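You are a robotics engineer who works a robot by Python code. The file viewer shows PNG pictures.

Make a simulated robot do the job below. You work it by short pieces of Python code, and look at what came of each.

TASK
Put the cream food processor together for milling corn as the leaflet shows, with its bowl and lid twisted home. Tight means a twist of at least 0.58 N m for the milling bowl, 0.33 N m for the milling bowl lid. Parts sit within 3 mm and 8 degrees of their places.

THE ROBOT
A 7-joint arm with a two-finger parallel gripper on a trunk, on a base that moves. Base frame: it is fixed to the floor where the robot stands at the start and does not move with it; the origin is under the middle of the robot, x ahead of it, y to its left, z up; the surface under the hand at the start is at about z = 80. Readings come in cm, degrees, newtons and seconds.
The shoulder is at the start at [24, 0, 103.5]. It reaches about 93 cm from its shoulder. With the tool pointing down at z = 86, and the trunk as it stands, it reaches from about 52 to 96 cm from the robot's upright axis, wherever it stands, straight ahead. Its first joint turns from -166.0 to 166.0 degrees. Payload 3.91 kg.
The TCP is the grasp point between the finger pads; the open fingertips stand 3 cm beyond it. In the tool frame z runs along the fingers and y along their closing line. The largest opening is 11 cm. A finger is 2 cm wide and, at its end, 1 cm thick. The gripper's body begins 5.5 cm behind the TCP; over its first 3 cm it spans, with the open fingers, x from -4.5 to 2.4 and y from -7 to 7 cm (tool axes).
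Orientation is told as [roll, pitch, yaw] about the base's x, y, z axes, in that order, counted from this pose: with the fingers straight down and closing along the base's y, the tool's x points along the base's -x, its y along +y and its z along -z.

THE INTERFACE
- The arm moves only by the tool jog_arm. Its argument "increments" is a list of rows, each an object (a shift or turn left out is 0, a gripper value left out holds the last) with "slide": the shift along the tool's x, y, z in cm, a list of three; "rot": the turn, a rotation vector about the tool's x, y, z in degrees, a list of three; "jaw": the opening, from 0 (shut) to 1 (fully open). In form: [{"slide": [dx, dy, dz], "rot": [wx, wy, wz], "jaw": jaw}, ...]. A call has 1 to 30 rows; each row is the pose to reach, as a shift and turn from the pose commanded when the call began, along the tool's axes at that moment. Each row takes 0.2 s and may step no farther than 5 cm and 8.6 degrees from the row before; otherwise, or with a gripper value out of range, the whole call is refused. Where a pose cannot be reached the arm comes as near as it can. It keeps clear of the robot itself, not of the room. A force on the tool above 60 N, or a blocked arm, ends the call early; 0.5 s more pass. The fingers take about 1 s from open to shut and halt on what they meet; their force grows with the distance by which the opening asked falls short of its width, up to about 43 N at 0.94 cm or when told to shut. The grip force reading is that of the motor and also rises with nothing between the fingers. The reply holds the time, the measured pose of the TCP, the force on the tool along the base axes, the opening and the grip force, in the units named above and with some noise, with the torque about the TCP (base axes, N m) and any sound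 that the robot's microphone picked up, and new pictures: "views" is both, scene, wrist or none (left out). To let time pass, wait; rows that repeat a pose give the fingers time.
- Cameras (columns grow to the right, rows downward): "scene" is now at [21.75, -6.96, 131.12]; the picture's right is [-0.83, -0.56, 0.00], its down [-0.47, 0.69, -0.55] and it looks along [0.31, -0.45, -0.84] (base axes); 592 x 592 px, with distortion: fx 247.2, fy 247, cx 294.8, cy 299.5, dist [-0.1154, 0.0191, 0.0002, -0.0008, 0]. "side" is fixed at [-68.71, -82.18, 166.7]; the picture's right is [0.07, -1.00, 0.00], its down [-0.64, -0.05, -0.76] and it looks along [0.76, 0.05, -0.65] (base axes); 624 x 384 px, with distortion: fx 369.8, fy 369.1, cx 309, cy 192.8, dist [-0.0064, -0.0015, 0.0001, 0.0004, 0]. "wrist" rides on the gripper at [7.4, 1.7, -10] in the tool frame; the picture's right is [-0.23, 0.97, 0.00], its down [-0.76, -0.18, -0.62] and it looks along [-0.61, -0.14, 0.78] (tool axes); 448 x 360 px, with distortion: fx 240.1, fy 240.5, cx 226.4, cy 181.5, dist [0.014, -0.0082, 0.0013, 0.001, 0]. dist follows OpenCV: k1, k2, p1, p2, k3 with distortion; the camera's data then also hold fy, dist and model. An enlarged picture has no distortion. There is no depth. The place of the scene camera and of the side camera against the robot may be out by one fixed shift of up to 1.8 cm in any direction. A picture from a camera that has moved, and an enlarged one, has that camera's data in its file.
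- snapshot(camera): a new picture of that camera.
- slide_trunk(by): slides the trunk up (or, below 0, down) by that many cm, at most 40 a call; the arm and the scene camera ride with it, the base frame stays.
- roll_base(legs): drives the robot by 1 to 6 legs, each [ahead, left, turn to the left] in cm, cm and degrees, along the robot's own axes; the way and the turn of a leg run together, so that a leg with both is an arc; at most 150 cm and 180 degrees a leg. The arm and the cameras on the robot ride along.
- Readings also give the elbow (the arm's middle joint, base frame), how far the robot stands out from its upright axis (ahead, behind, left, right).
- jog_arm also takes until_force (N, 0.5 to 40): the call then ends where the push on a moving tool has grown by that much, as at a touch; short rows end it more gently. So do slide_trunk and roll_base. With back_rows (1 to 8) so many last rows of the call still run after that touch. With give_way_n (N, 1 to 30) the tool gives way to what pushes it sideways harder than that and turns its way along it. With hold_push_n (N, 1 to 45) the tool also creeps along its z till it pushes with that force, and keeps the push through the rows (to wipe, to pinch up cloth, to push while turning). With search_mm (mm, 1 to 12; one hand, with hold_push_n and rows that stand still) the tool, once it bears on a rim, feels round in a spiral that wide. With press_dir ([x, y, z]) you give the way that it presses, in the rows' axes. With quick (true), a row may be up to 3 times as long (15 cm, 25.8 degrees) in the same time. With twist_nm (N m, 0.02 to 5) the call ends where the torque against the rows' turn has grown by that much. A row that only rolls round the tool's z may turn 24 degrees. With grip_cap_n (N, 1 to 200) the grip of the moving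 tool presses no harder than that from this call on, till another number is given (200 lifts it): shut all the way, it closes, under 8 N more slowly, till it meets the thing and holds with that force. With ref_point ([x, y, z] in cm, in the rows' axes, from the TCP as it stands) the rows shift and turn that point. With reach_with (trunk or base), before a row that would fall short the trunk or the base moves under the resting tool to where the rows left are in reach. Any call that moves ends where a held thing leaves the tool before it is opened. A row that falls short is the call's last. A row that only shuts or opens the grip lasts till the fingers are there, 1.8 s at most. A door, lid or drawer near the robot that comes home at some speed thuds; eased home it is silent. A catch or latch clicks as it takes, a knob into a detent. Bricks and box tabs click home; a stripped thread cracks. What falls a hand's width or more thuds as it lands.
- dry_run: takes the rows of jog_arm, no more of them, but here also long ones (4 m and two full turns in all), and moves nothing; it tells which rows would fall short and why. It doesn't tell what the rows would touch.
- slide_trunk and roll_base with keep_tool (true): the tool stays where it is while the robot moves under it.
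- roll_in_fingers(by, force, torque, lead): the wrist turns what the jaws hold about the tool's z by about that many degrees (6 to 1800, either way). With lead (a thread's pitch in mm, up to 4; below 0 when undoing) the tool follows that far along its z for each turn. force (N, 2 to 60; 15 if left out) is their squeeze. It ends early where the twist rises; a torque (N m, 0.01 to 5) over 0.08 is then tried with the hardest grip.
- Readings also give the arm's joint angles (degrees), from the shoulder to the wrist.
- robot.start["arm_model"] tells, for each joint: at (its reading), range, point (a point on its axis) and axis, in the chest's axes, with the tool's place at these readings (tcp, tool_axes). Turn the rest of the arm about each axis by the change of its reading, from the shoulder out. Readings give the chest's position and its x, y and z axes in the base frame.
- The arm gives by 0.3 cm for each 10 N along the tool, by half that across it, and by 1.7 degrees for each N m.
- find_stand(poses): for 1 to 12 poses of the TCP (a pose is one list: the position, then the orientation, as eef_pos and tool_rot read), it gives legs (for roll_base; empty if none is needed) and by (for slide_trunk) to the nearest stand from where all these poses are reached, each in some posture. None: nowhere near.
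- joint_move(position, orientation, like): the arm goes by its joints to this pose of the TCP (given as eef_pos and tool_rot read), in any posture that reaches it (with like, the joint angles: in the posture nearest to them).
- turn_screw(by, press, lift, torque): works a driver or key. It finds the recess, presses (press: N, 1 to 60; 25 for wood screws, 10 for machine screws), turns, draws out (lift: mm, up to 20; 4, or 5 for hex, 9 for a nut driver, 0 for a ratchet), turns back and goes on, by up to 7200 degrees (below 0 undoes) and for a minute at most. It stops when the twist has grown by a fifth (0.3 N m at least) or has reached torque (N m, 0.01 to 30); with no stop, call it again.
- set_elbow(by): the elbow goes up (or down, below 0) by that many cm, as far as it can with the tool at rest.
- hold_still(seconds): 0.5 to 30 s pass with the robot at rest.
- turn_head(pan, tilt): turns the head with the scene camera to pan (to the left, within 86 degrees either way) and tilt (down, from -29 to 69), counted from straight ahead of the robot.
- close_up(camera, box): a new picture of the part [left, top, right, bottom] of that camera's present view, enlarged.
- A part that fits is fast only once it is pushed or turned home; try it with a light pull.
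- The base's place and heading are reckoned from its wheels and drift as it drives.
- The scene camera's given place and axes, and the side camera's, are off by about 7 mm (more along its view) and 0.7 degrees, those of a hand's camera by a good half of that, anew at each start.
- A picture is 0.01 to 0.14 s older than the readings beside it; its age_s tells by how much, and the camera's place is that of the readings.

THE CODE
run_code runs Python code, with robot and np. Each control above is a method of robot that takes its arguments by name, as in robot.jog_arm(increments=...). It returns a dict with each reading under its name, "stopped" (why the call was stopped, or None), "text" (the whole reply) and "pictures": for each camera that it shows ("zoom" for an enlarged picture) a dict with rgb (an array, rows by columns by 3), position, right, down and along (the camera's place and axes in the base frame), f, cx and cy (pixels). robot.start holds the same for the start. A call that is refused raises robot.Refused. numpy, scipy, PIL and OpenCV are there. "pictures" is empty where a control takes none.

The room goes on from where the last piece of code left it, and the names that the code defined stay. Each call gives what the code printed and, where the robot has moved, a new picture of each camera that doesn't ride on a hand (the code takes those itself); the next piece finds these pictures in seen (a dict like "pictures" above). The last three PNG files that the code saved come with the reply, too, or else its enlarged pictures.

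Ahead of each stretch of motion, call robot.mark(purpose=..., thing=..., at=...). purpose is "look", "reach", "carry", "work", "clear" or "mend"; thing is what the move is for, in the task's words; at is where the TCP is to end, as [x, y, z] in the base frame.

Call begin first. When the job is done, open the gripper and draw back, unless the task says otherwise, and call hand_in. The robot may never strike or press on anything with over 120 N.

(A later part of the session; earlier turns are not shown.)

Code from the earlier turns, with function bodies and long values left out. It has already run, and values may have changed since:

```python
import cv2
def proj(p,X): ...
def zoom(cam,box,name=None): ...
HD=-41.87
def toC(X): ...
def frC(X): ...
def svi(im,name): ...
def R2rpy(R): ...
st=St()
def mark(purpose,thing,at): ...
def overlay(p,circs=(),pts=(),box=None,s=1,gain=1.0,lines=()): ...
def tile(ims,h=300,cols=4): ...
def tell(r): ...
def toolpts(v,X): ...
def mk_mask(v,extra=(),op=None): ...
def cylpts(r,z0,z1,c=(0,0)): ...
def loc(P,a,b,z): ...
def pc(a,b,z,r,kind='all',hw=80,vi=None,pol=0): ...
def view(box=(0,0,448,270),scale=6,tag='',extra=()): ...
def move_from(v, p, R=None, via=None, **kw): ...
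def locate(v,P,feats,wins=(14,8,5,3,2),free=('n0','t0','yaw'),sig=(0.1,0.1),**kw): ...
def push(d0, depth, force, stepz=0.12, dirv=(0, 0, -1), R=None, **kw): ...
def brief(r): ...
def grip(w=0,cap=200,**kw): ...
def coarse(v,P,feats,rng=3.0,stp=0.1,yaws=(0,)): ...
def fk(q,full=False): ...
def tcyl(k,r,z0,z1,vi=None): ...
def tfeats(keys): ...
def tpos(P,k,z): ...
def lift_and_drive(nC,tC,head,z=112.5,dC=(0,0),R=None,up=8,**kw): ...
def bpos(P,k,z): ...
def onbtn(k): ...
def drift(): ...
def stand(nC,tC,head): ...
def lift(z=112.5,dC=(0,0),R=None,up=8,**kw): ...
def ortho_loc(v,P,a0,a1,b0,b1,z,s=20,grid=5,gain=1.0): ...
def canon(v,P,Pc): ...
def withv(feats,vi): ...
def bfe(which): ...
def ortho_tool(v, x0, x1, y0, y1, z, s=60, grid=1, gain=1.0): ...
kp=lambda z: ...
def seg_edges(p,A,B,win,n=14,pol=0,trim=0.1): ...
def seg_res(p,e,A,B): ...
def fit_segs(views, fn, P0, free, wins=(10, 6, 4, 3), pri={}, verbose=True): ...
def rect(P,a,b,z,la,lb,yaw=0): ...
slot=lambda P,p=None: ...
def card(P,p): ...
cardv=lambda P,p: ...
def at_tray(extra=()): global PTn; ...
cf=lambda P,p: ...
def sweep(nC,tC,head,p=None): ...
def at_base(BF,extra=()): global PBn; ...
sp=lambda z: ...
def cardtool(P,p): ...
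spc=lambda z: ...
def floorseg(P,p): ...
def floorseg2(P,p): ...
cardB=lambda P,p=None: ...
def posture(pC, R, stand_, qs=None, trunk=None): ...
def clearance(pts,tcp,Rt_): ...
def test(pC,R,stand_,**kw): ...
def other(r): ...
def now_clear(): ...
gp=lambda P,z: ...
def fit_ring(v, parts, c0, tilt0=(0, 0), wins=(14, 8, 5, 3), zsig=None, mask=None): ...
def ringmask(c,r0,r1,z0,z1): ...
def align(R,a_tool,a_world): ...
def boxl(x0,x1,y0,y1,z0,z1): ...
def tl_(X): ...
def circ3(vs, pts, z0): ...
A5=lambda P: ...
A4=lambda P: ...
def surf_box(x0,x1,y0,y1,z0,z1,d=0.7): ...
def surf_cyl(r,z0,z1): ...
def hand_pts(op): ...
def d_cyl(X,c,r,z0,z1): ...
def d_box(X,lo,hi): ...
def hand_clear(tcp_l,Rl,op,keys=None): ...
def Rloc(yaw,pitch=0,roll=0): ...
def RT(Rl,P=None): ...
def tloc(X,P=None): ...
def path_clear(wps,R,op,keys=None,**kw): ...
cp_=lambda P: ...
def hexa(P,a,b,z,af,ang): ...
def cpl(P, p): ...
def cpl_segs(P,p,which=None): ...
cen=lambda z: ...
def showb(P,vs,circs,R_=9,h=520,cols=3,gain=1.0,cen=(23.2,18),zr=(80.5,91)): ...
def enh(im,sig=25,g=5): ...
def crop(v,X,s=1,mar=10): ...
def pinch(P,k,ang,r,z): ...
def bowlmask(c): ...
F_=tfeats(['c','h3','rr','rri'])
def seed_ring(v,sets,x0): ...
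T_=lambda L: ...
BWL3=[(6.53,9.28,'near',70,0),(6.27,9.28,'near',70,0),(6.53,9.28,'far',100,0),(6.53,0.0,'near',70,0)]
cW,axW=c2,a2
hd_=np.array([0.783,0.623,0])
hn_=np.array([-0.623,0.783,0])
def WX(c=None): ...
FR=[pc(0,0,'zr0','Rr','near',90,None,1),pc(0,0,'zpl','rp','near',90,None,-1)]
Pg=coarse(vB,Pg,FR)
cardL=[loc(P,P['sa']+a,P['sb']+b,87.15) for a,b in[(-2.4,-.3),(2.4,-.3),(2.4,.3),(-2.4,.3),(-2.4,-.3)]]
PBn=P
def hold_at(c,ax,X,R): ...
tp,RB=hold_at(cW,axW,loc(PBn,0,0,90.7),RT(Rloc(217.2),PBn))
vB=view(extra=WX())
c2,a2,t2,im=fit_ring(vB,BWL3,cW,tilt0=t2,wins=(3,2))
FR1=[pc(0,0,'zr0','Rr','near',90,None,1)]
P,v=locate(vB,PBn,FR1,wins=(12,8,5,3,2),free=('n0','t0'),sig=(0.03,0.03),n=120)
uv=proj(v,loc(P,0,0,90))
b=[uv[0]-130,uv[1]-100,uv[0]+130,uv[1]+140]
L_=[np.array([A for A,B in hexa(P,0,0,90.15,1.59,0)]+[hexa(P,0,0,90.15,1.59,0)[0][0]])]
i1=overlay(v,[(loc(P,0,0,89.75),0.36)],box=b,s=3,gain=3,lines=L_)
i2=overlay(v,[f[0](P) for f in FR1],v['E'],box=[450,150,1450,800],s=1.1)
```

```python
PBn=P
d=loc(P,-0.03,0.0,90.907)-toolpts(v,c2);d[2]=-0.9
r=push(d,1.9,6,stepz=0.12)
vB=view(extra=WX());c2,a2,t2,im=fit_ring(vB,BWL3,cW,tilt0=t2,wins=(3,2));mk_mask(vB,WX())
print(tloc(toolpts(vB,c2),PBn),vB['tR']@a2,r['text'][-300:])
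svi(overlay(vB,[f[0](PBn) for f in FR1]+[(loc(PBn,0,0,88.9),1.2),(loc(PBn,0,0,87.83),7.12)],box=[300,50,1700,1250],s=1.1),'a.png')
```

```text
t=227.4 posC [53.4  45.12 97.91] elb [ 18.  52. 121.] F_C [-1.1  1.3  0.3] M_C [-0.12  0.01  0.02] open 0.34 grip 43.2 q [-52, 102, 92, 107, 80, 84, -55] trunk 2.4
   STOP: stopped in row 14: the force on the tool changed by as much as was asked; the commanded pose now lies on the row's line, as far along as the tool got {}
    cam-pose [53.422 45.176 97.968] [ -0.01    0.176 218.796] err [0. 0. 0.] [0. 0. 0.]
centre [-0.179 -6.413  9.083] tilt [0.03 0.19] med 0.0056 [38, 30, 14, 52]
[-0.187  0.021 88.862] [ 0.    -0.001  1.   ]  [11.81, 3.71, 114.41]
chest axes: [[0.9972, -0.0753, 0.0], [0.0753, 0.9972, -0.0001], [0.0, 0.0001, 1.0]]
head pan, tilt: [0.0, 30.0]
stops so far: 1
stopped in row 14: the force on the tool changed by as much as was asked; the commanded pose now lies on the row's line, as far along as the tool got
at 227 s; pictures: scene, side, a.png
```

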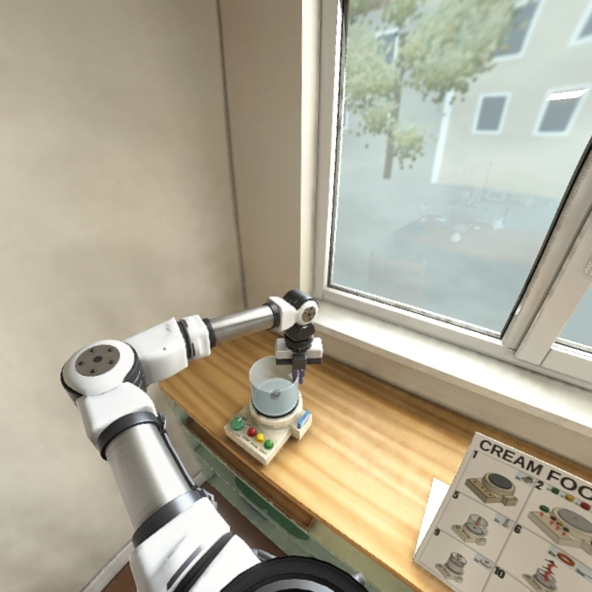

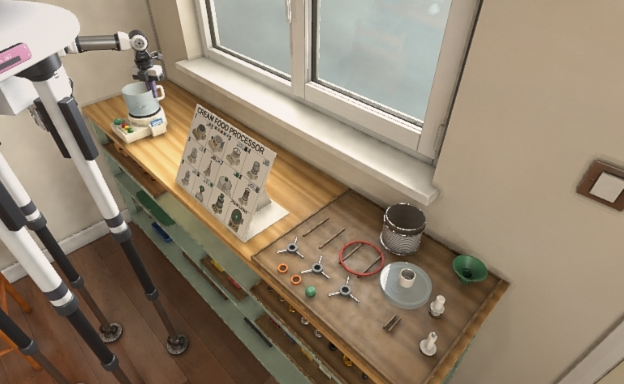

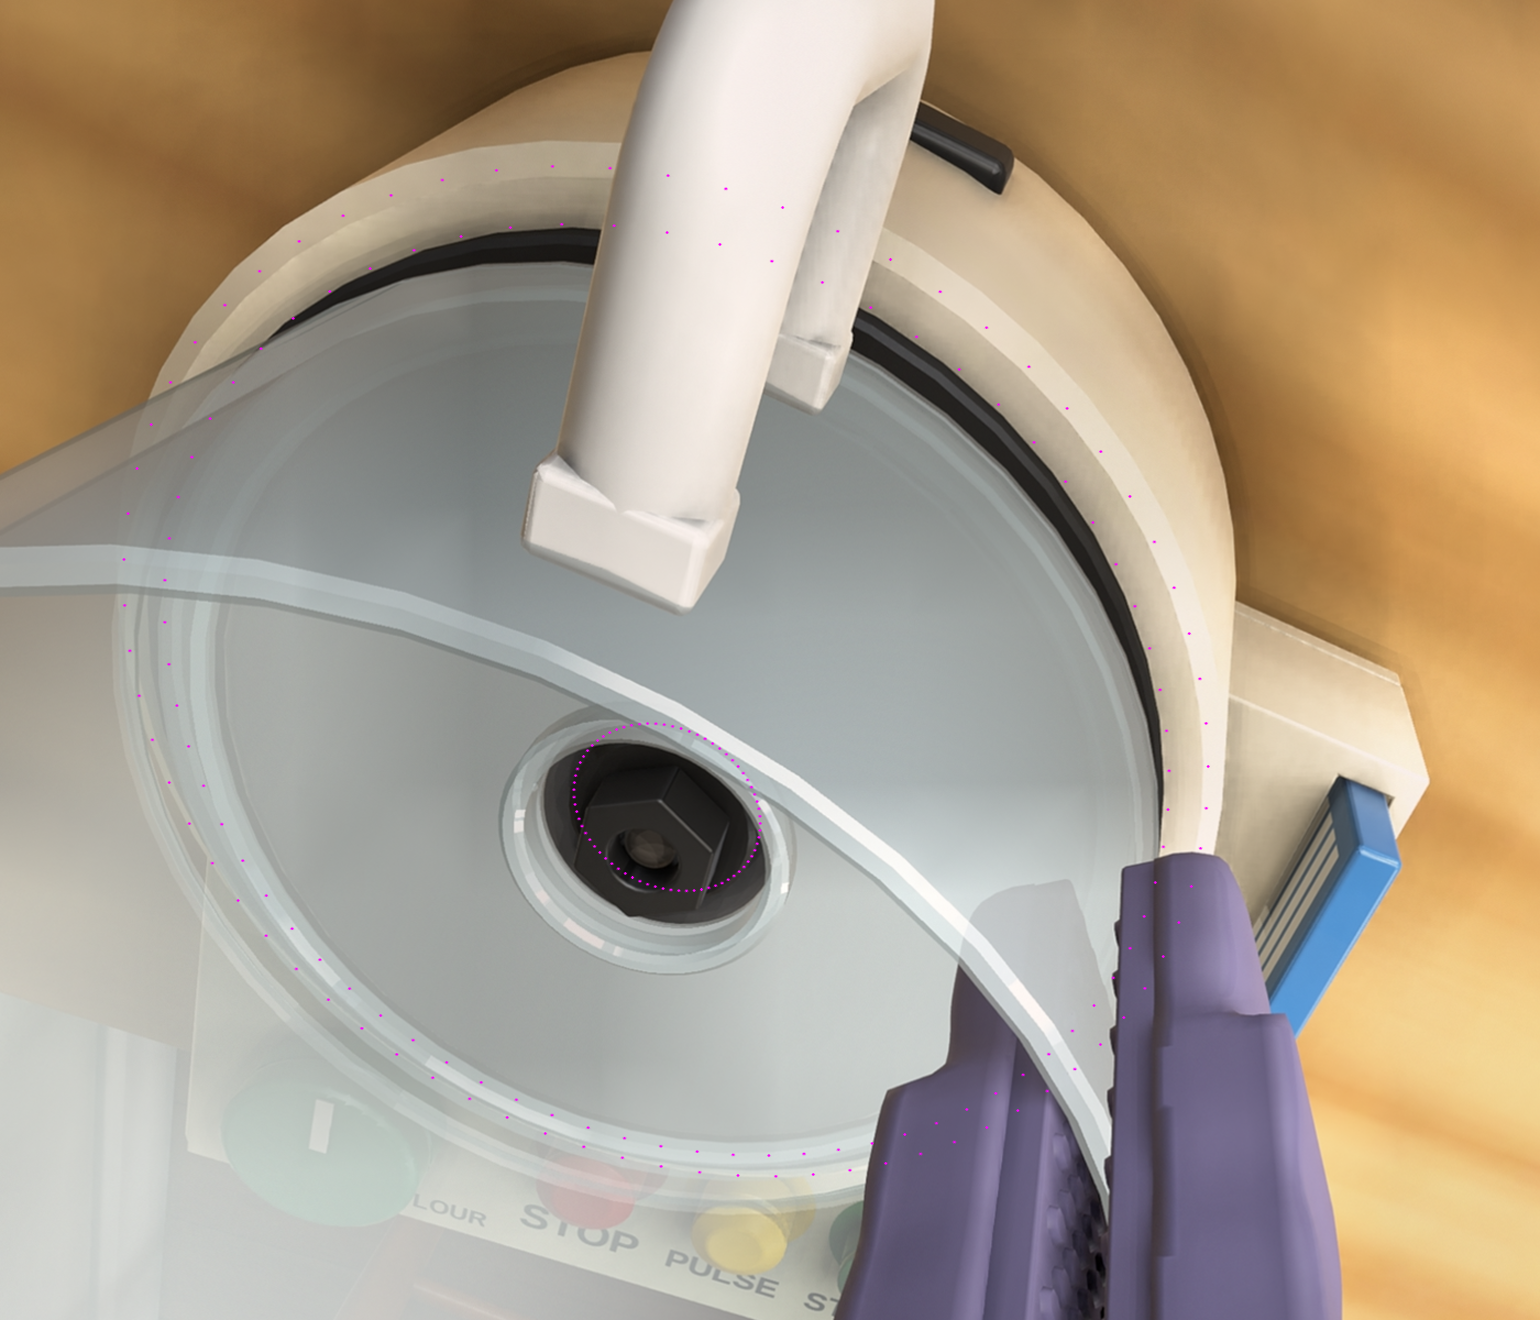

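```python
P,v=locate(vB,PBn,FR1,wins=(8,5,3,2),free=('n0','t0'),sig=(0.03,0.03),n=120)
print('ring fit',tloc(toolpts(v,c2),P))
vg_=dict(v);vg_['rgb']=cv2.convertScaleAbs(v['rgb'],alpha=3);vg_.pop('_s',None)
Pq=dict(P,ha=0.,hb=0.,hang=0.,haf=1.52)
Ph,Eh=fit_segs([vg_],lambda P,p:hexa(P,P['ha'],P['hb'],90.17,P['haf'],P['hang']),Pq,['ha','hb','hang'],wins=(8,5,3))
uv=proj(v,loc(P,0,0,90));b=[uv[0]-150,uv[1]-150,uv[0]+150,uv[1]+130]
L_=[np.array([A,B]) for A,B in hexa(Ph,Ph['ha'],Ph['hb'],90.17,1.52,Ph['hang'])]
i1=overlay(v,[(loc(P,0,0,89.75),0.36)],[e for e in Eh[0] if len(e)],box=b,s=2.5,gain=3,lines=L_)
u=proj(seen['scene'],loc(P,0,0,90));z1=zoom('scene',[u[0]-40,u[1]-40,u[0]+40,u[1]+40])
u=proj(seen['side'],loc(P,0,0,90));z2=zoom('side',[u[0]-32,u[1]-26,u[0]+32,u[1]+20])
svi(tile([i1,z1['rgb'],z2['rgb']],h=700,cols=2),'a.png')
```

```text
{'n0': 49.394, 't0': 50.08} 
D [[0.0, -0.0, 0.01, -0.0, -0.0, -0.0]] G [] mount  med 0.0061 54
ring fit [-0.119 -0.018 88.874]
{'ha': 0.0, 'hb': 0.0, 'hang': 0.0} med px 0.0 3
at 227 s; pictures: a.png
```

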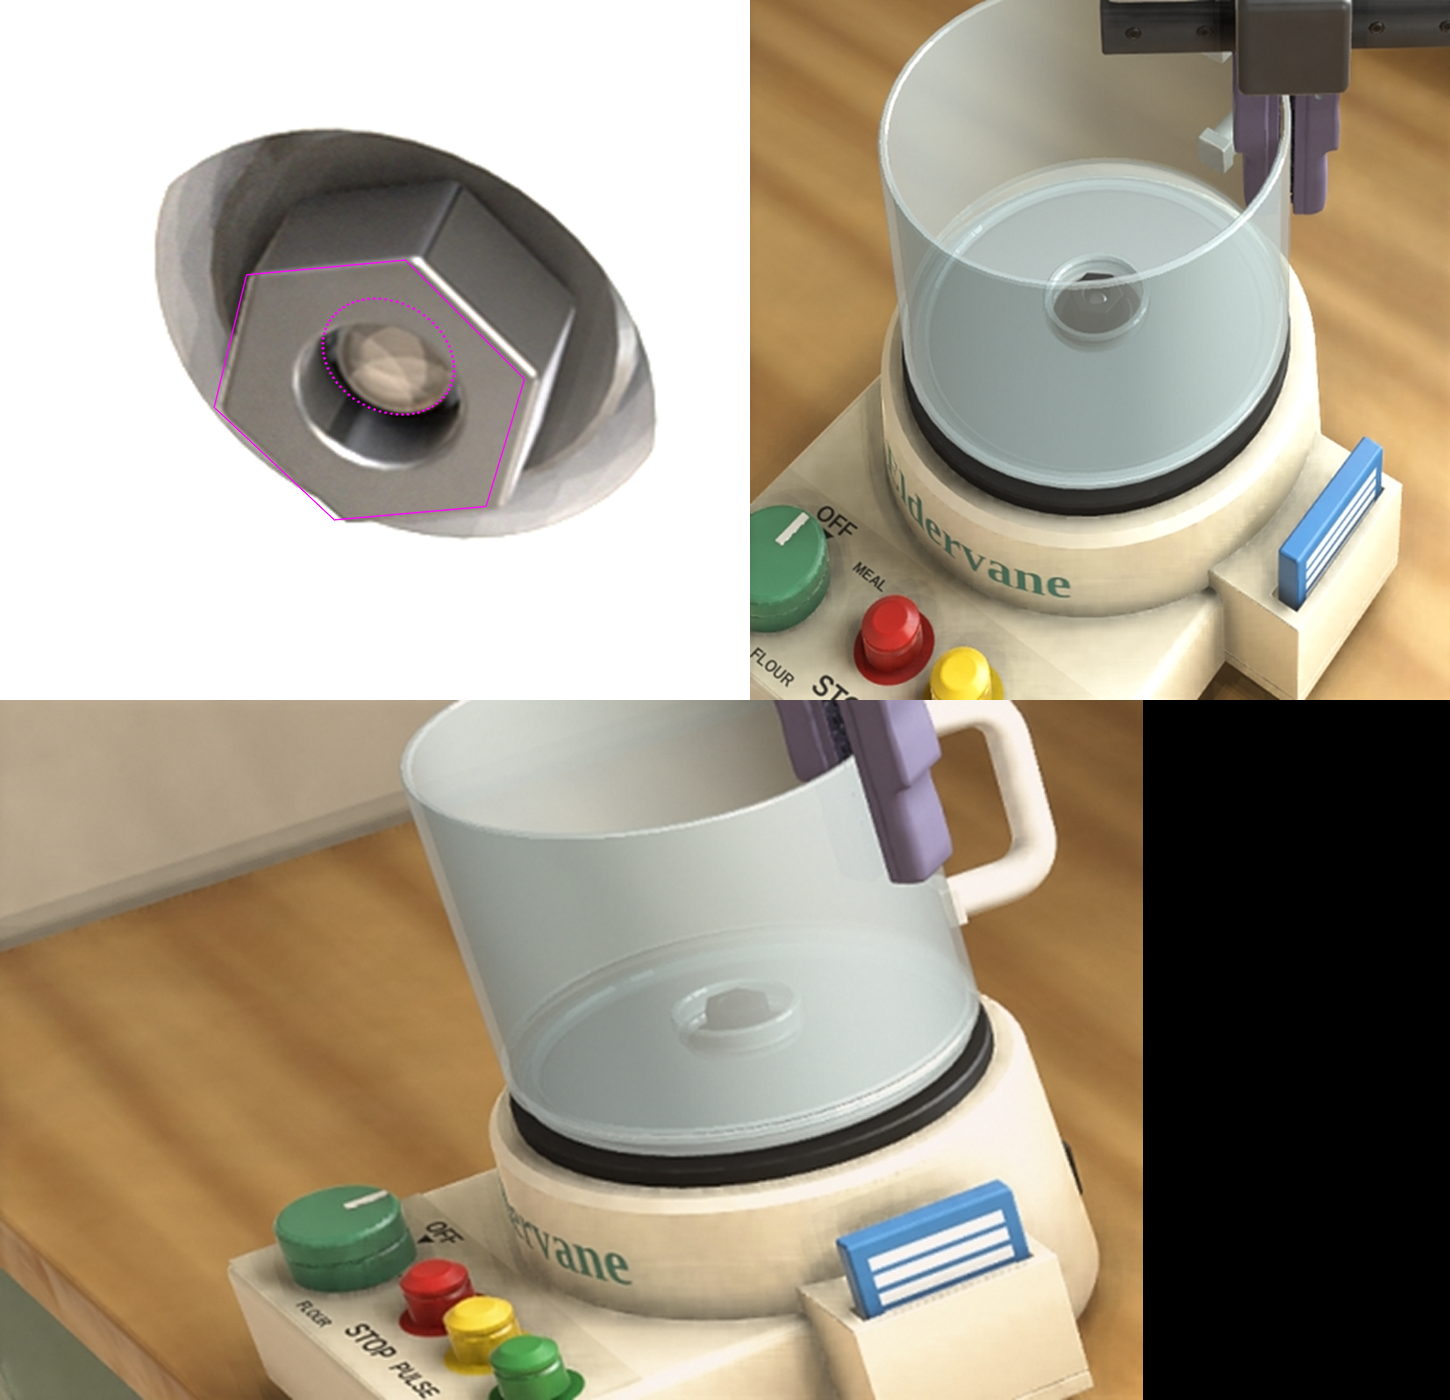

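```python
PBn=P
def axis_torque(r,c):
    F=np.array(r['ft_force']);M=np.array(r['moment']);return (M+np.cross((st.p-c)/100,F))
def bowl_check(show=True):
    global vB,c2,a2,t2,v,P
    vB=view(extra=WX());c2,a2,t2,im=fit_ring(vB,BWL3,cW,tilt0=t2,wins=(3,2));mk_mask(vB,WX())
    P,v=locate(vB,PBn,FR1,wins=(8,5,3,2),free=('n0','t0'),sig=(0.03,0.03),n=120)
    hdl=(R2rpy(v['tR'])[2]-HD-P['yaw']-217.15+180)%360-180
    print('bowl at',tloc(toolpts(v,c2),P),'axis',toC(v['tR']@a2),'handle',round(hdl,1),'axis torque',axis_torque(st.r,toolpts(v,c2)).round(2))
    if show: svi(overlay(v,[f[0](P) for f in FR1],v['E'],s=0.55),'a.png')
mark('work','milling bowl',st.p-[0,0,0.3])
r=push(frC([0.12,-0.01,-0.03]),0.6,10,stepz=0.1)
bowl_check()
```

```text
t=229.6 posC [53.4  45.12 97.91] elb [ 18.  52. 122.] F_C [-1.4  2.8  1.2] M_C [-0.14 -0.02  0.  ] open 0.34 grip 42.6 q [-52, 102, 92, 107, 80, 84, -56] trunk 2.4
   STOP: stopped in row 7: the force on the tool changed by as much as was asked; the commanded pose now lies on the row's line, as far along as the tool got {}
    cam-pose [53.423 45.175 97.967] [ -0.016   0.179 218.811] err [0. 0. 0.] [0. 0. 0.]
centre [-0.177 -6.413  9.084] tilt [0.03 0.19] med 0.006 [38, 29, 14, 52]
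{'n0': 49.395, 't0': 50.08} 
D [[0.0, -0.0, 0.01, -0.0, -0.0, -0.0]] G [] mount  med 0.0059 54
bowl at [-0.119 -0.017 88.873] axis [ 0.001 -0.001  1.   ] handle 0.1 axis torque [-0.47  0.15  0.05]
at 230 s; pictures: scene, side, a.png
```

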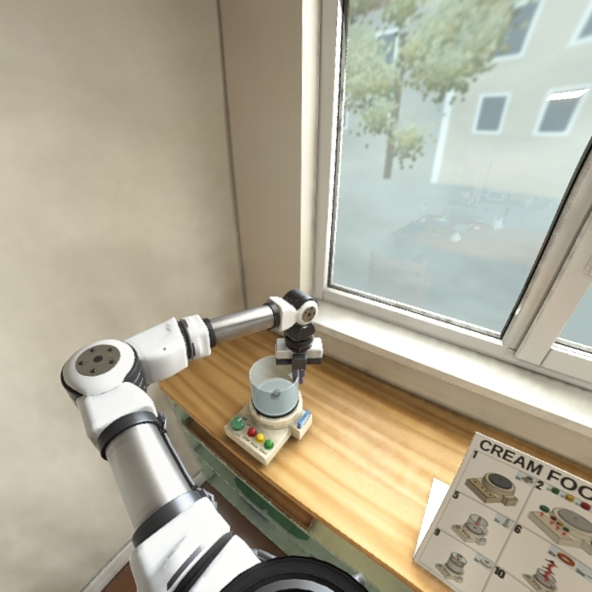

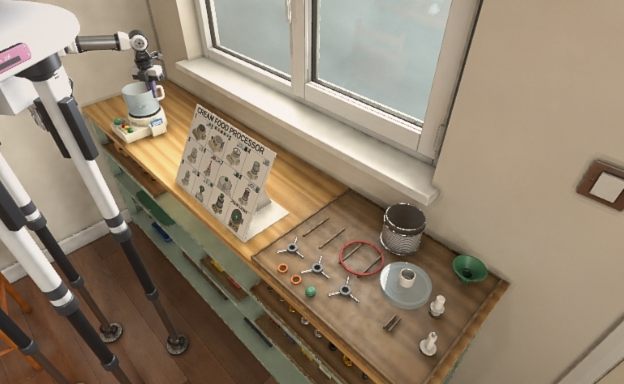

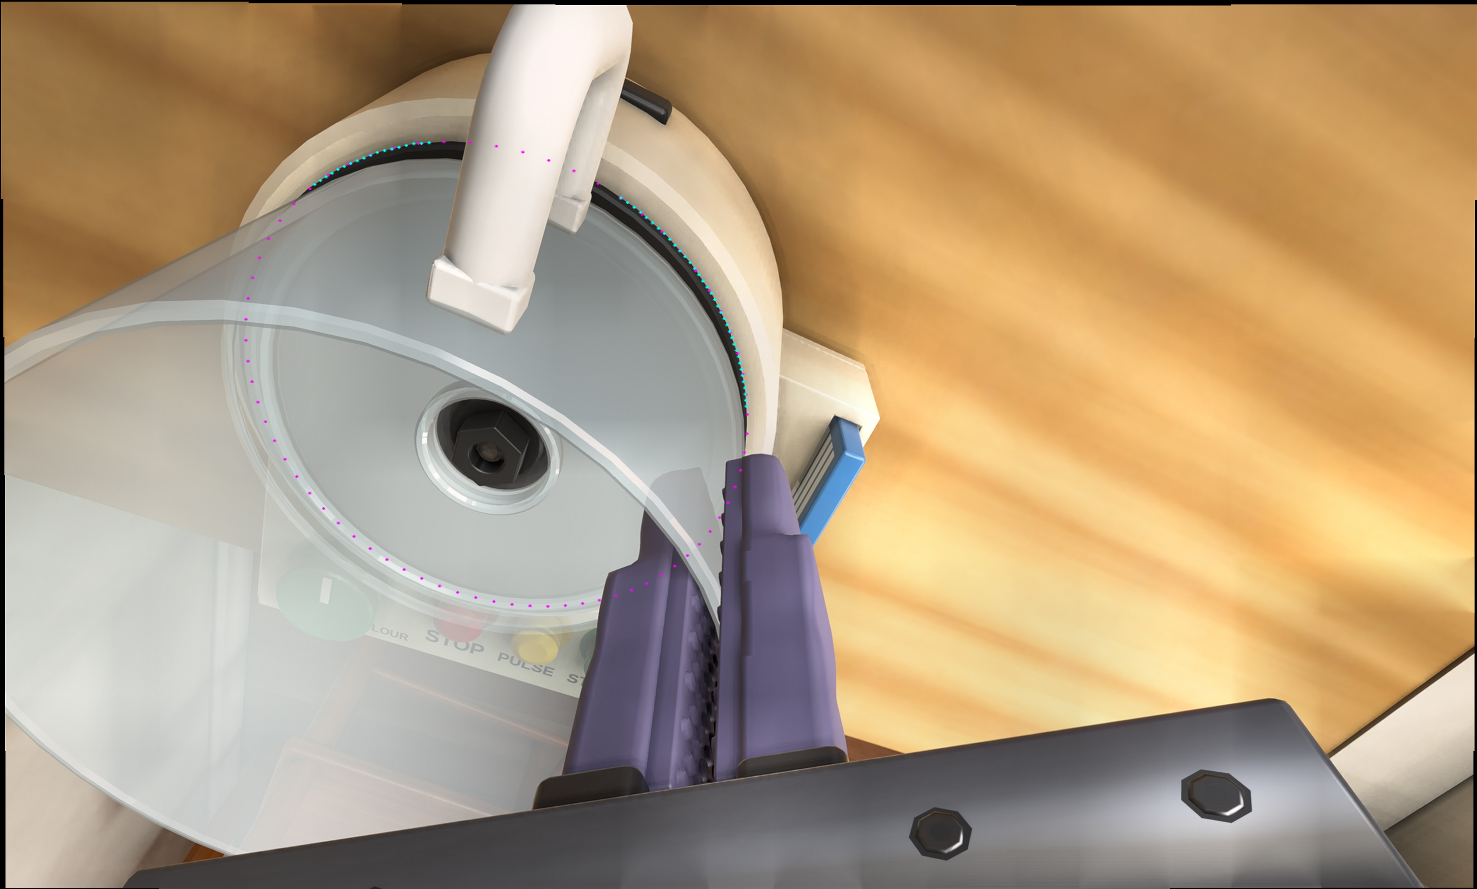

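```python
def twist(c_tool,ang,step,dz=0.0,shift=(0,0,0),**kw):
    # clockwise (seen from above) by ang about the upright axis through the tool point c_tool
    n=int(np.ceil(abs(ang)/step));ax=st.R.T@np.array([0,0,-1.]);sh=st.R.T@np.asarray(shift,float)
    rows=[{'slide':[float(x) for x in ax*dz*(i+1)/n+sh*min(1,(i+1)/3)],'rot':[float(x) for x in ax*ang*(i+1)/n]} for i in range(n)]
    c0=st.p+st.R@np.asarray(c_tool);y0=R2rpy(st.R)[2]
    r=robot.jog_arm(increments=rows,ref_point=[float(x) for x in c_tool],**kw);other(r);st.cp,st.cR=st.p.copy(),st.R.copy()
    c1=st.p+st.R@np.asarray(c_tool);print('turned',round((y0-R2rpy(st.R)[2]+180)%360-180,1),'centre moved',toC(c1-c0),'axis torque',axis_torque(r,c1).round(2),r.get('heard'))
    return r
cT=np.array([c2[0],c2[1],0.])
mark('work','milling bowl',loc(PBn,-5.1,-3.9,97.7))
r=twist(cT,36,3,hold_push_n=5,twist_nm=0.25)
print(r['text'])
```

```text
t=232.3 posC [49.92 43.85 97.82] elb [ 15.  52. 121.] F_C [0.5 4.9 2.4] M_C [-0.15 -0.12  0.04] open 0.34 grip 43.1 q [-57, 100, 90, 115, 81, 85, -22] trunk 2.4
    cam-pose [49.856 43.732 97.871] [  0.099   0.126 183.195] err [-3.567 -1.443 -0.097] [ -0.09   0.09 -35.62]
turned 35.6 centre moved [ 0.056  0.064 -0.109] axis torque [-0.31  0.1   0.1 ] None
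time: 232.3
eef_pos: [66.44, -0.67, 97.82]
tool_rot: [-0.1, 0.2, 141.3]
ft_force: [3.6, 3.3, 2.4]
moment: [-0.19, 0.01, 0.04]
opening: 0.34
grip_force: 43.1
joint angles: [-57.2, 100.3, 90.5, 114.6, 81.0, 85.2, -22.5]
elbow: [45.9, 29.34, 120.94]
joints allow a turn about the tool's z of: [190.0, -150.0]
trunk travel left (down, up): [-65.8, 2.4]
robot x, y, heading: [-2.27, 4.87, -4.3]
stands out: [76.2, 34.0, 35.0, 34.0]
chest position: [11.83, 3.73, 114.41]
chest axes: [[0.9972, -0.0753, -0.0001], [0.0753, 0.9972, -0.0003], [0.0001, 0.0003, 1.0]]
head pan, tilt: [0.0, 30.0]
stops so far: 1
at 232 s; pictures: scene, side
```

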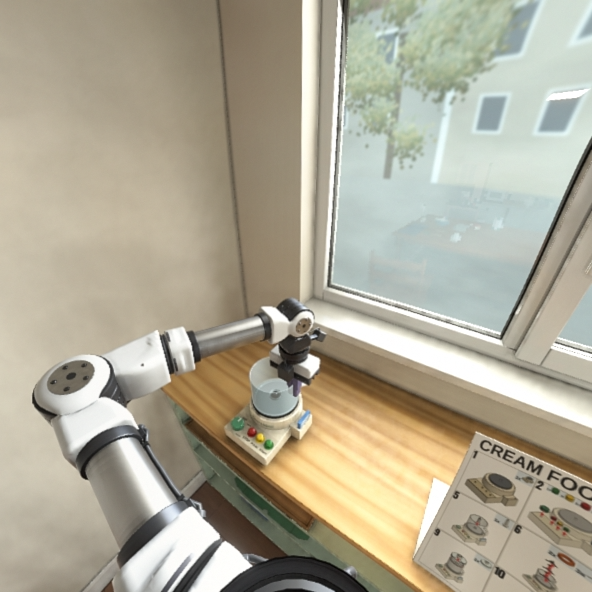

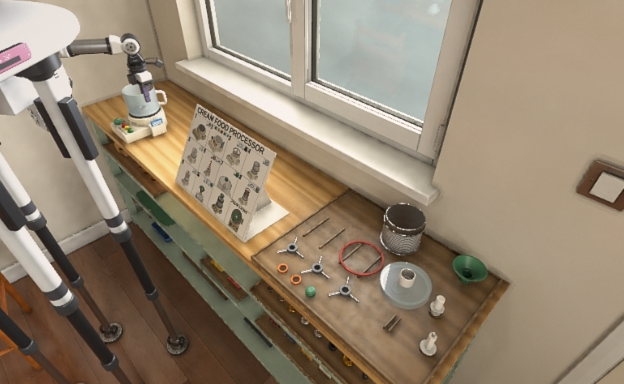

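```python
bowl_check(False)
r=twist(cT,60,3,shift=frC([0.0,0.06,0]),hold_push_n=5,twist_nm=0.25)
print(r['stopped']);bowl_check()
```

```text
centre [-0.191 -6.416  9.081] tilt [0.05 0.17] med 0.0057 [38, 30, 14, 52]
{'n0': 49.431, 't0': 50.122} 
D [[0.0, 0.0, 0.01, -0.0, -0.0, -0.0]] G [] mount  med 0.0039 48
bowl at [-0.075  0.038 88.765] axis [0.001 0.001 1.   ] handle -35.5 axis torque [-0.61  0.43  0.1 ]
t=234.2 posC [48.19 43.98 97.84] elb [ 13.  52. 121.] F_C [-2.6  0.8 -2.1] M_C [ 0.01 -0.   -0.04] open 0.34 grip 42.9 q [-60, 100, 90, 117, 81, 86, -6] trunk 2.4
   STOP: stopped in row 7: the torque grew by the amount asked; the commanded pose is now the measured one {}
    cam-pose [48.104 43.966 97.745] [  0.109   0.089 167.297] err [-1.752  0.234 -0.125] [  0.02   0.03 -15.9 ]
turned 15.9 centre moved [ 0.02   0.136 -0.127] axis torque [ 0.09 -0.12 -0.21] None
stopped in row 7: the torque grew by the amount asked; the commanded pose is now the measured one
centre [-0.162 -6.424  9.077] tilt [0.11 0.15] med 0.0055 [37, 29, 14, 50]
{'n0': 49.455, 't0': 50.198} 
D [[0.0, 0.0, 0.01, -0.0, -0.0, -0.0]] G [] mount  med 0.0039 54
bowl at [-0.051  0.058 88.7  ] axis [ 0.001 -0.     1.   ] handle -51.4 axis torque [-0.12 -0.25 -0.21]
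at 234 s; pictures: scene, side, a.png
```

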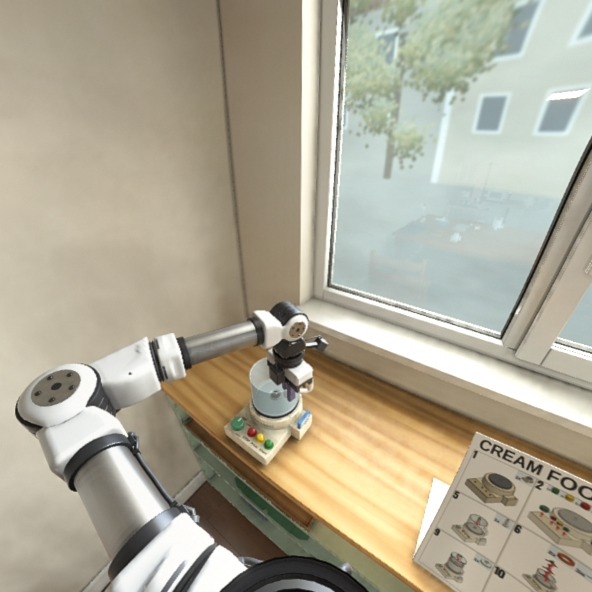

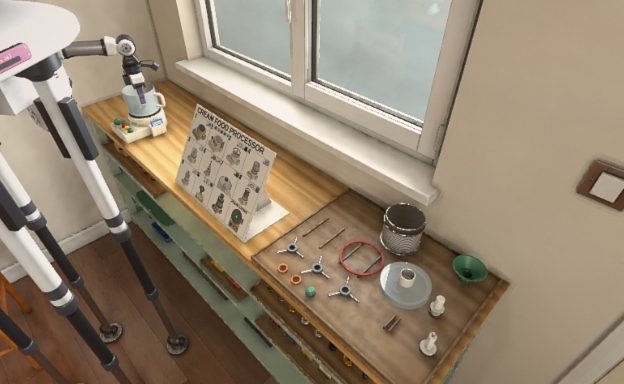

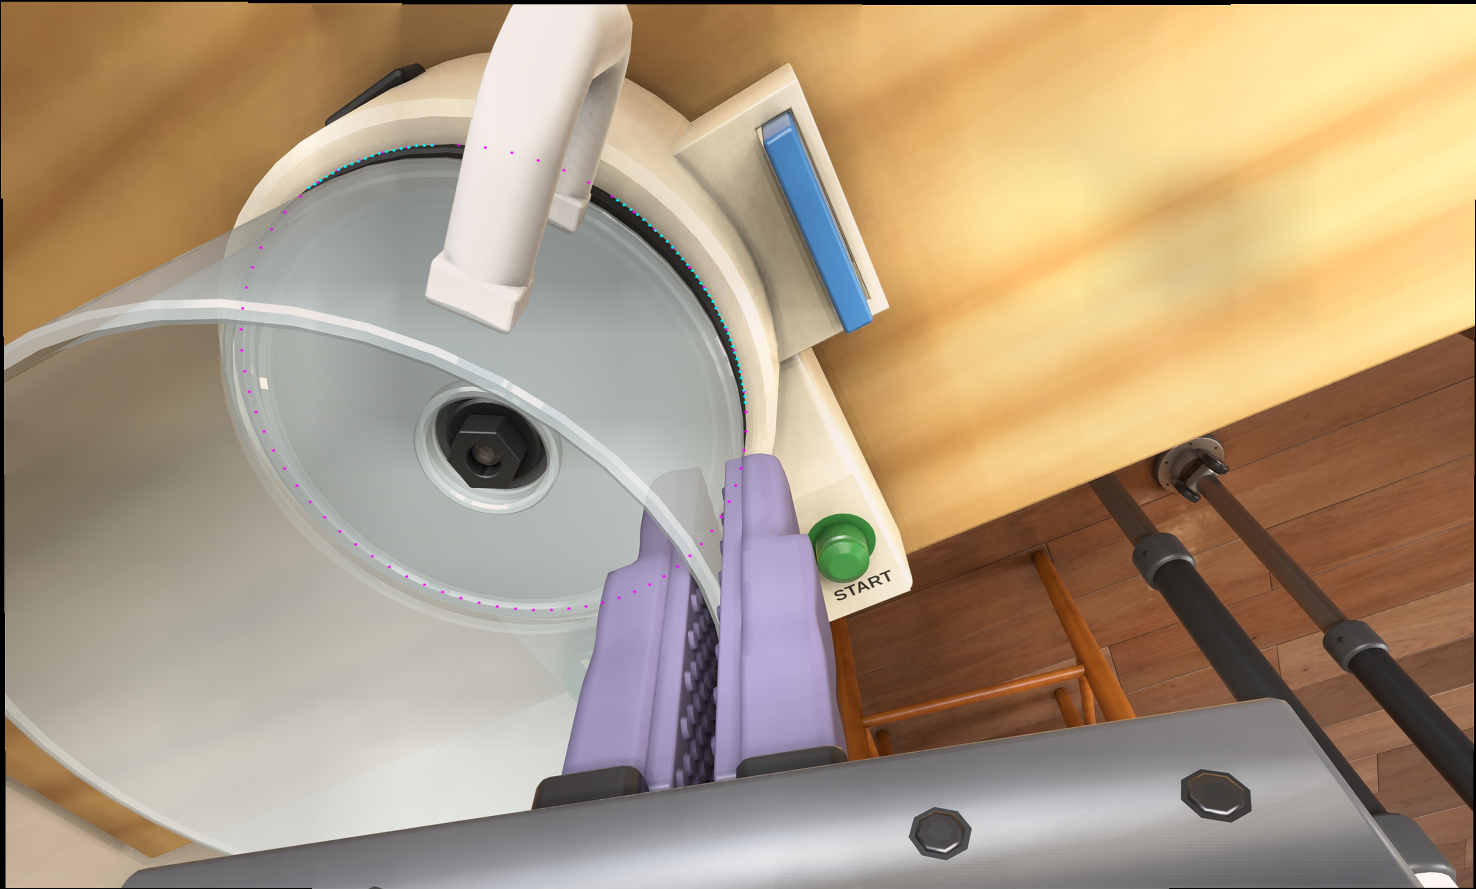

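```python
PBn=P
r=twist(cT,39,1.3,hold_push_n=8,twist_nm=0.85)
print(r['stopped']);bowl_check()
F_=[pc('ad','bg','zp','rd')];Py,vy=locate(v,P,F_+FR1,wins=(6,4,3,2),sig=(0.02,0.02))
```

```text
t=240.4 posC [45.81 44.35 97.77] elb [ 11.  52. 120.] F_C [-2.1 -2.9 -1.6] M_C [-0.03  0.04  0.49] open 0.49 grip 42.5 q [-64, 99, 89, 120, 82, 86, 17] trunk 2.4
   STOP: stopped in row 21: the torque grew by the amount asked; the commanded pose is now the measured one {}
    cam-pose [45.731 44.432 97.84 ] [  0.211   0.265 144.989] err [-2.372  0.466  0.094] [ -0.2    0.02 -22.31]
turned 22.3 centre moved [-0.075 -0.475  0.082] axis torque [ 0.03 -0.05  0.48] None
stopped in row 21: the torque grew by the amount asked; the commanded pose is now the measured one
centre [-0.222 -6.425  9.101] tilt [0.14 0.41] med 0.0064 [2, 3, 5, 25]
Traceback (most recent call last):
  File "code133", line 3, in <module>
    print(r['stopped']);bowl_check()
                        ~~~~~~~~~~^^
  File "code130", line 7, in bowl_check
    P,v=locate(vB,PBn,FR1,wins=(8,5,3,2),free=('n0','t0'),sig=(0.03,0.03),n=120)
        ~~~~~~^^^^^^^^^^^^^^^^^^^^^^^^^^^^^^^^^^^^^^^^^^^^^^^^^^^^^^^^^^^^^^^^^^
  File "code39", line 12, in locate
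    P2,V,E=bundle([v],feats,P,list(free),sig=sig,wins=wins,**kw);v2=V[0];v2['E']=[e for _,_,e in E];return P2,v2
           ~~~~~~^^^^^^^^^^^^^^^^^^^^^^^^^^^^^^^^^^^^^^^^^^^^^^^
  File "code29", line 51, in bundle
    rs=np.concatenate([circ_res(V[i],e,*fn(P)) for fn,i,e in E])
ValueError: need at least one array to concatenate
at 240 s; pictures: scene, side, 4438_zoom.png, 4439_zoom.png, 4440_zoom.png
```

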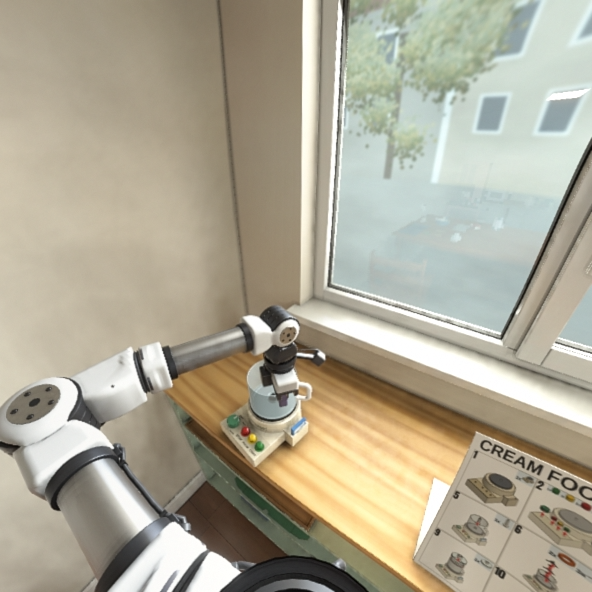

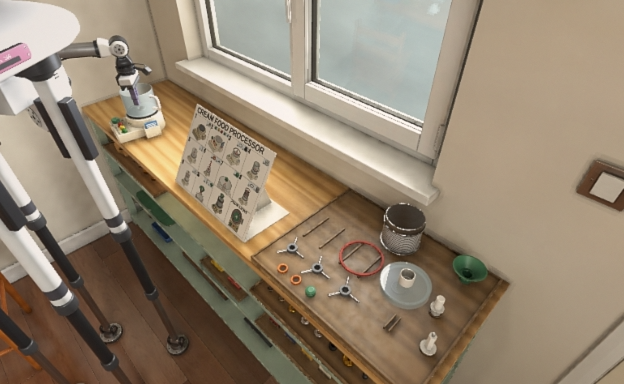

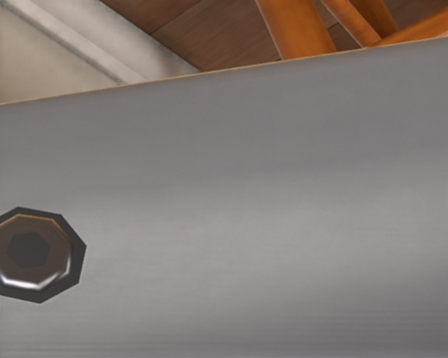

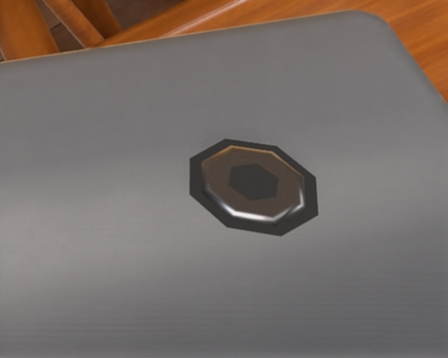

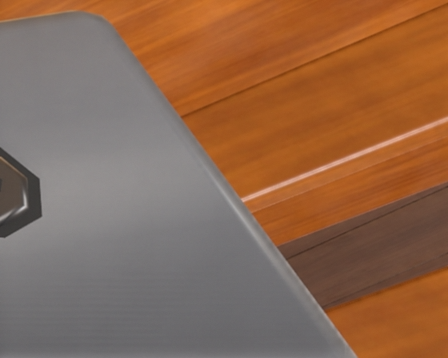

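```python
svi(overlay(vB,[f[0](PBn) for f in FR1]+[pc('ad','b'+k,'zp','rd')[0](PBn) for k in 'gyr'],s=0.55),'a.png')
u=proj(seen['scene'],loc(PBn,-2,0,88));z1=zoom('scene',[u[0]-55,u[1]-55,u[0]+55,u[1]+55])
u=proj(seen['side'],loc(PBn,-2,0,88));z2=zoom('side',[u[0]-45,u[1]-35,u[0]+45,u[1]+30])
svi(tile([z1['rgb'],z2['rgb']],h=620,cols=2),'b.png');print(r['text'])
```

```text
time: 240.4
eef_pos: [63.72, 2.45, 97.77]
tool_rot: [0.0, 0.3, 103.0]
ft_force: [-3.5, -0.8, -1.6]
moment: [0.0, 0.05, 0.49]
opening: 0.49
grip_force: 42.5
joint angles: [-64.2, 98.6, 88.8, 120.0, 81.8, 86.5, 17.0]
elbow: [42.83, 31.97, 119.54]
joints allow a turn about the tool's z of: [150.0, -190.0]
trunk travel left (down, up): [-65.8, 2.4]
robot x, y, heading: [-2.27, 4.89, -4.3]
stands out: [71.9, 34.0, 37.5, 34.0]
chest position: [11.81, 3.73, 114.4]
chest axes: [[0.9972, -0.0745, 0.0002], [0.0745, 0.9972, 0.0], [-0.0002, 0.0, 1.0]]
head pan, tilt: [0.0, 30.0]
stops so far: 1
stopped in row 21: the torque grew by the amount asked; the commanded pose is now the measured one
at 240 s; pictures: a.png, b.png
```

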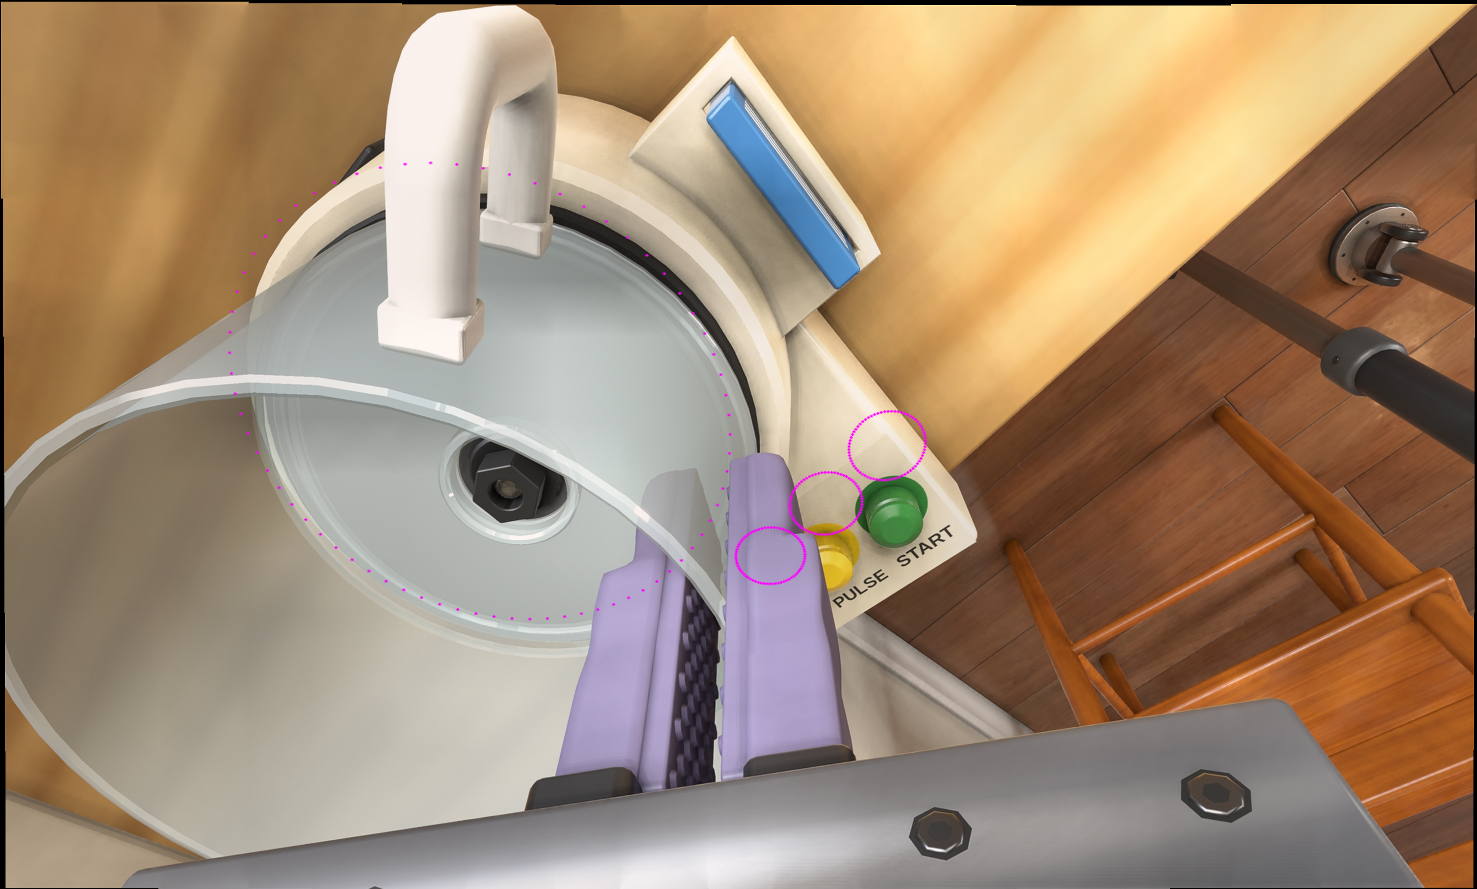

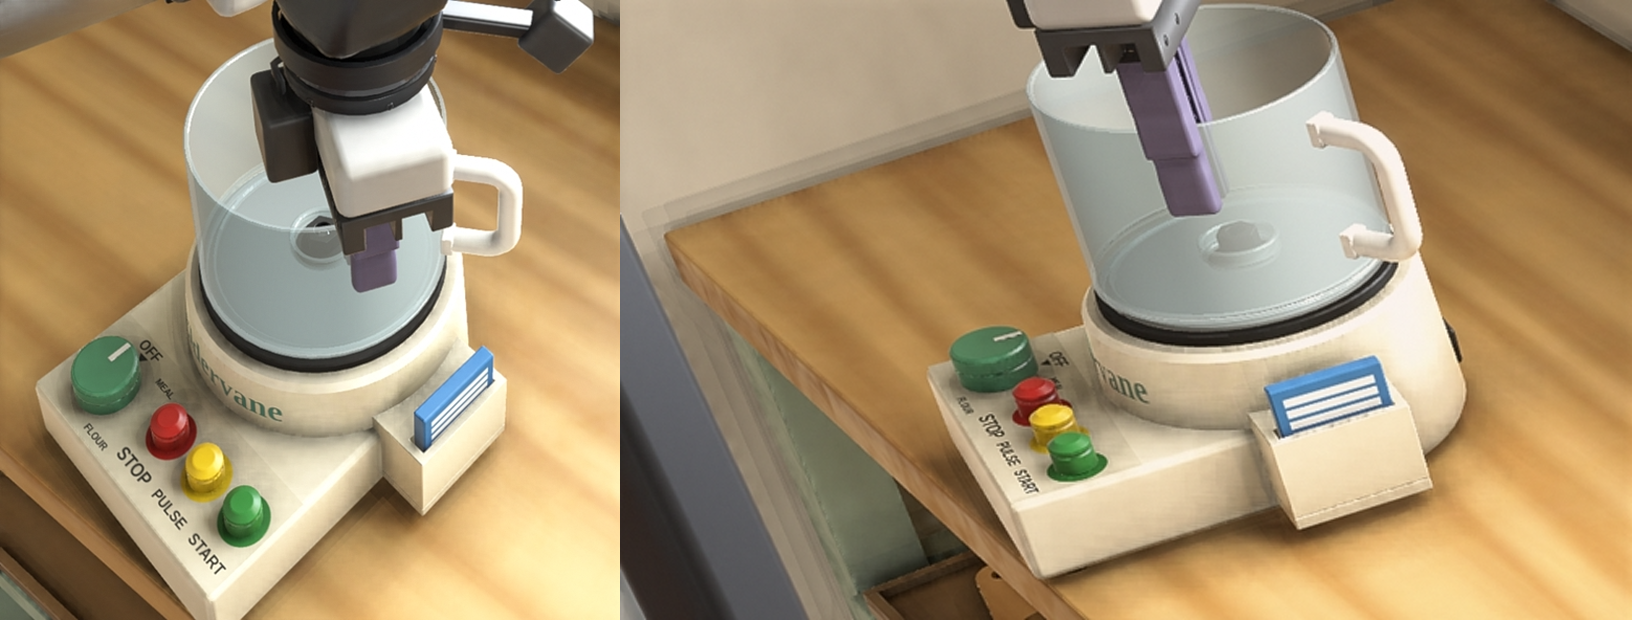

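```python
T_=lambda L:[(x/0.55,y/0.55) for x,y in L]
sets=[((6.53,9.28),T_([(30,445),(110,400),(200,377),(270,373),(360,382),(450,402),(540,440),(620,492)])),
((6.27,9.28),T_([(120,420),(200,397),(280,394),(370,403),(450,423),(600,490)])),
((6.50,9.32),T_([(8,670),(45,735),(110,795),(190,845)])),
((6.53,0),T_([(600,243),(660,283),(710,335),(745,395),(756,440)]))]
c_,t_=seed_ring(vB,sets,[-1.3,-6.3,9.1,0,0])
c2,a2,t2,im=fit_ring(vB,BWL3,c_,tilt0=t_,wins=(4,3,2))
rot_in=np.degrees(np.arctan2(c2[0],-c2[1])-np.arctan2(cW[0],-cW[1]));print('turned in pinch',rot_in)
mk_mask(vB,[cylpts(6.65,c2[2]-9.45,c2[2]+0.15,c2[:2])]);m_=vB['_m'];m_[:660,680:1030]=1
cc=toC(toolpts(vB,c2));Pg=dict(PBn,n0=cc[0],t0=cc[1],yaw=PBn['yaw']-8)
F_=[pc('ad','bg','zp','rd'),pc('ad','by','zp','rd')]+FR1
Pg=coarse(vB,Pg,F_,rng=0.6,yaws=np.arange(-6,6.1,1));P,v=locate(vB,Pg,F_,wins=(6,4,3,2),sig=(0.03,0.03),n=100)
cardL=[loc(P,P['sa']+a,P['sb']+b,87.15) for a,b in[(-2.4,-.3),(2.4,-.3),(2.4,.3),(-2.4,.3),(-2.4,-.3)]]
print('bowl at',tloc(toolpts(v,c2),P),'yaw tool',R2rpy(v['tR'])[2]-HD)
hl=[np.array([loc(P,r_*np.cos(np.radians(a)),r_*np.sin(np.radians(a)),z) for r_ in(6.5,9.5)]) for a in(-50,-55,-60) for z in(96.3,)]
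svi(overlay(v,[f[0](P) for f in F_],v['E'],s=0.55,lines=[np.array(cardL)]+hl),'a.png');svi(im,'b.png')
```

```text
[-1.28  6.26 -9.09  0.02  0.7 ] [ 0.05  0.    0.    0.   -0.01  0.03  0.02 -0.02 -0.    0.01 -0.02 -0.02 -0.02  0.08 -0.08  0.04  0.02 -0.04 -0.   -0.02 -0.01  0.03  0.  ]
centre [-1.247 -6.249  9.05 ] tilt [-0.    0.55] med 0.0065 [35, 34, 13, 49]
turned in pinch -9.680586262016575
coarse [ 2.79  0.1  -0.2  -1.  ]
{'n0': 48.406, 't0': 50.086, 'yaw': -6.864} 
D [[0.0, 0.0, -0.05, -0.01, -0.01, -0.0]] G [] mount  med 0.0042 171
bowl at [-0.072  0.09  88.687] yaw tool 144.98860616849547
at 240 s; pictures: a.png, b.png
```

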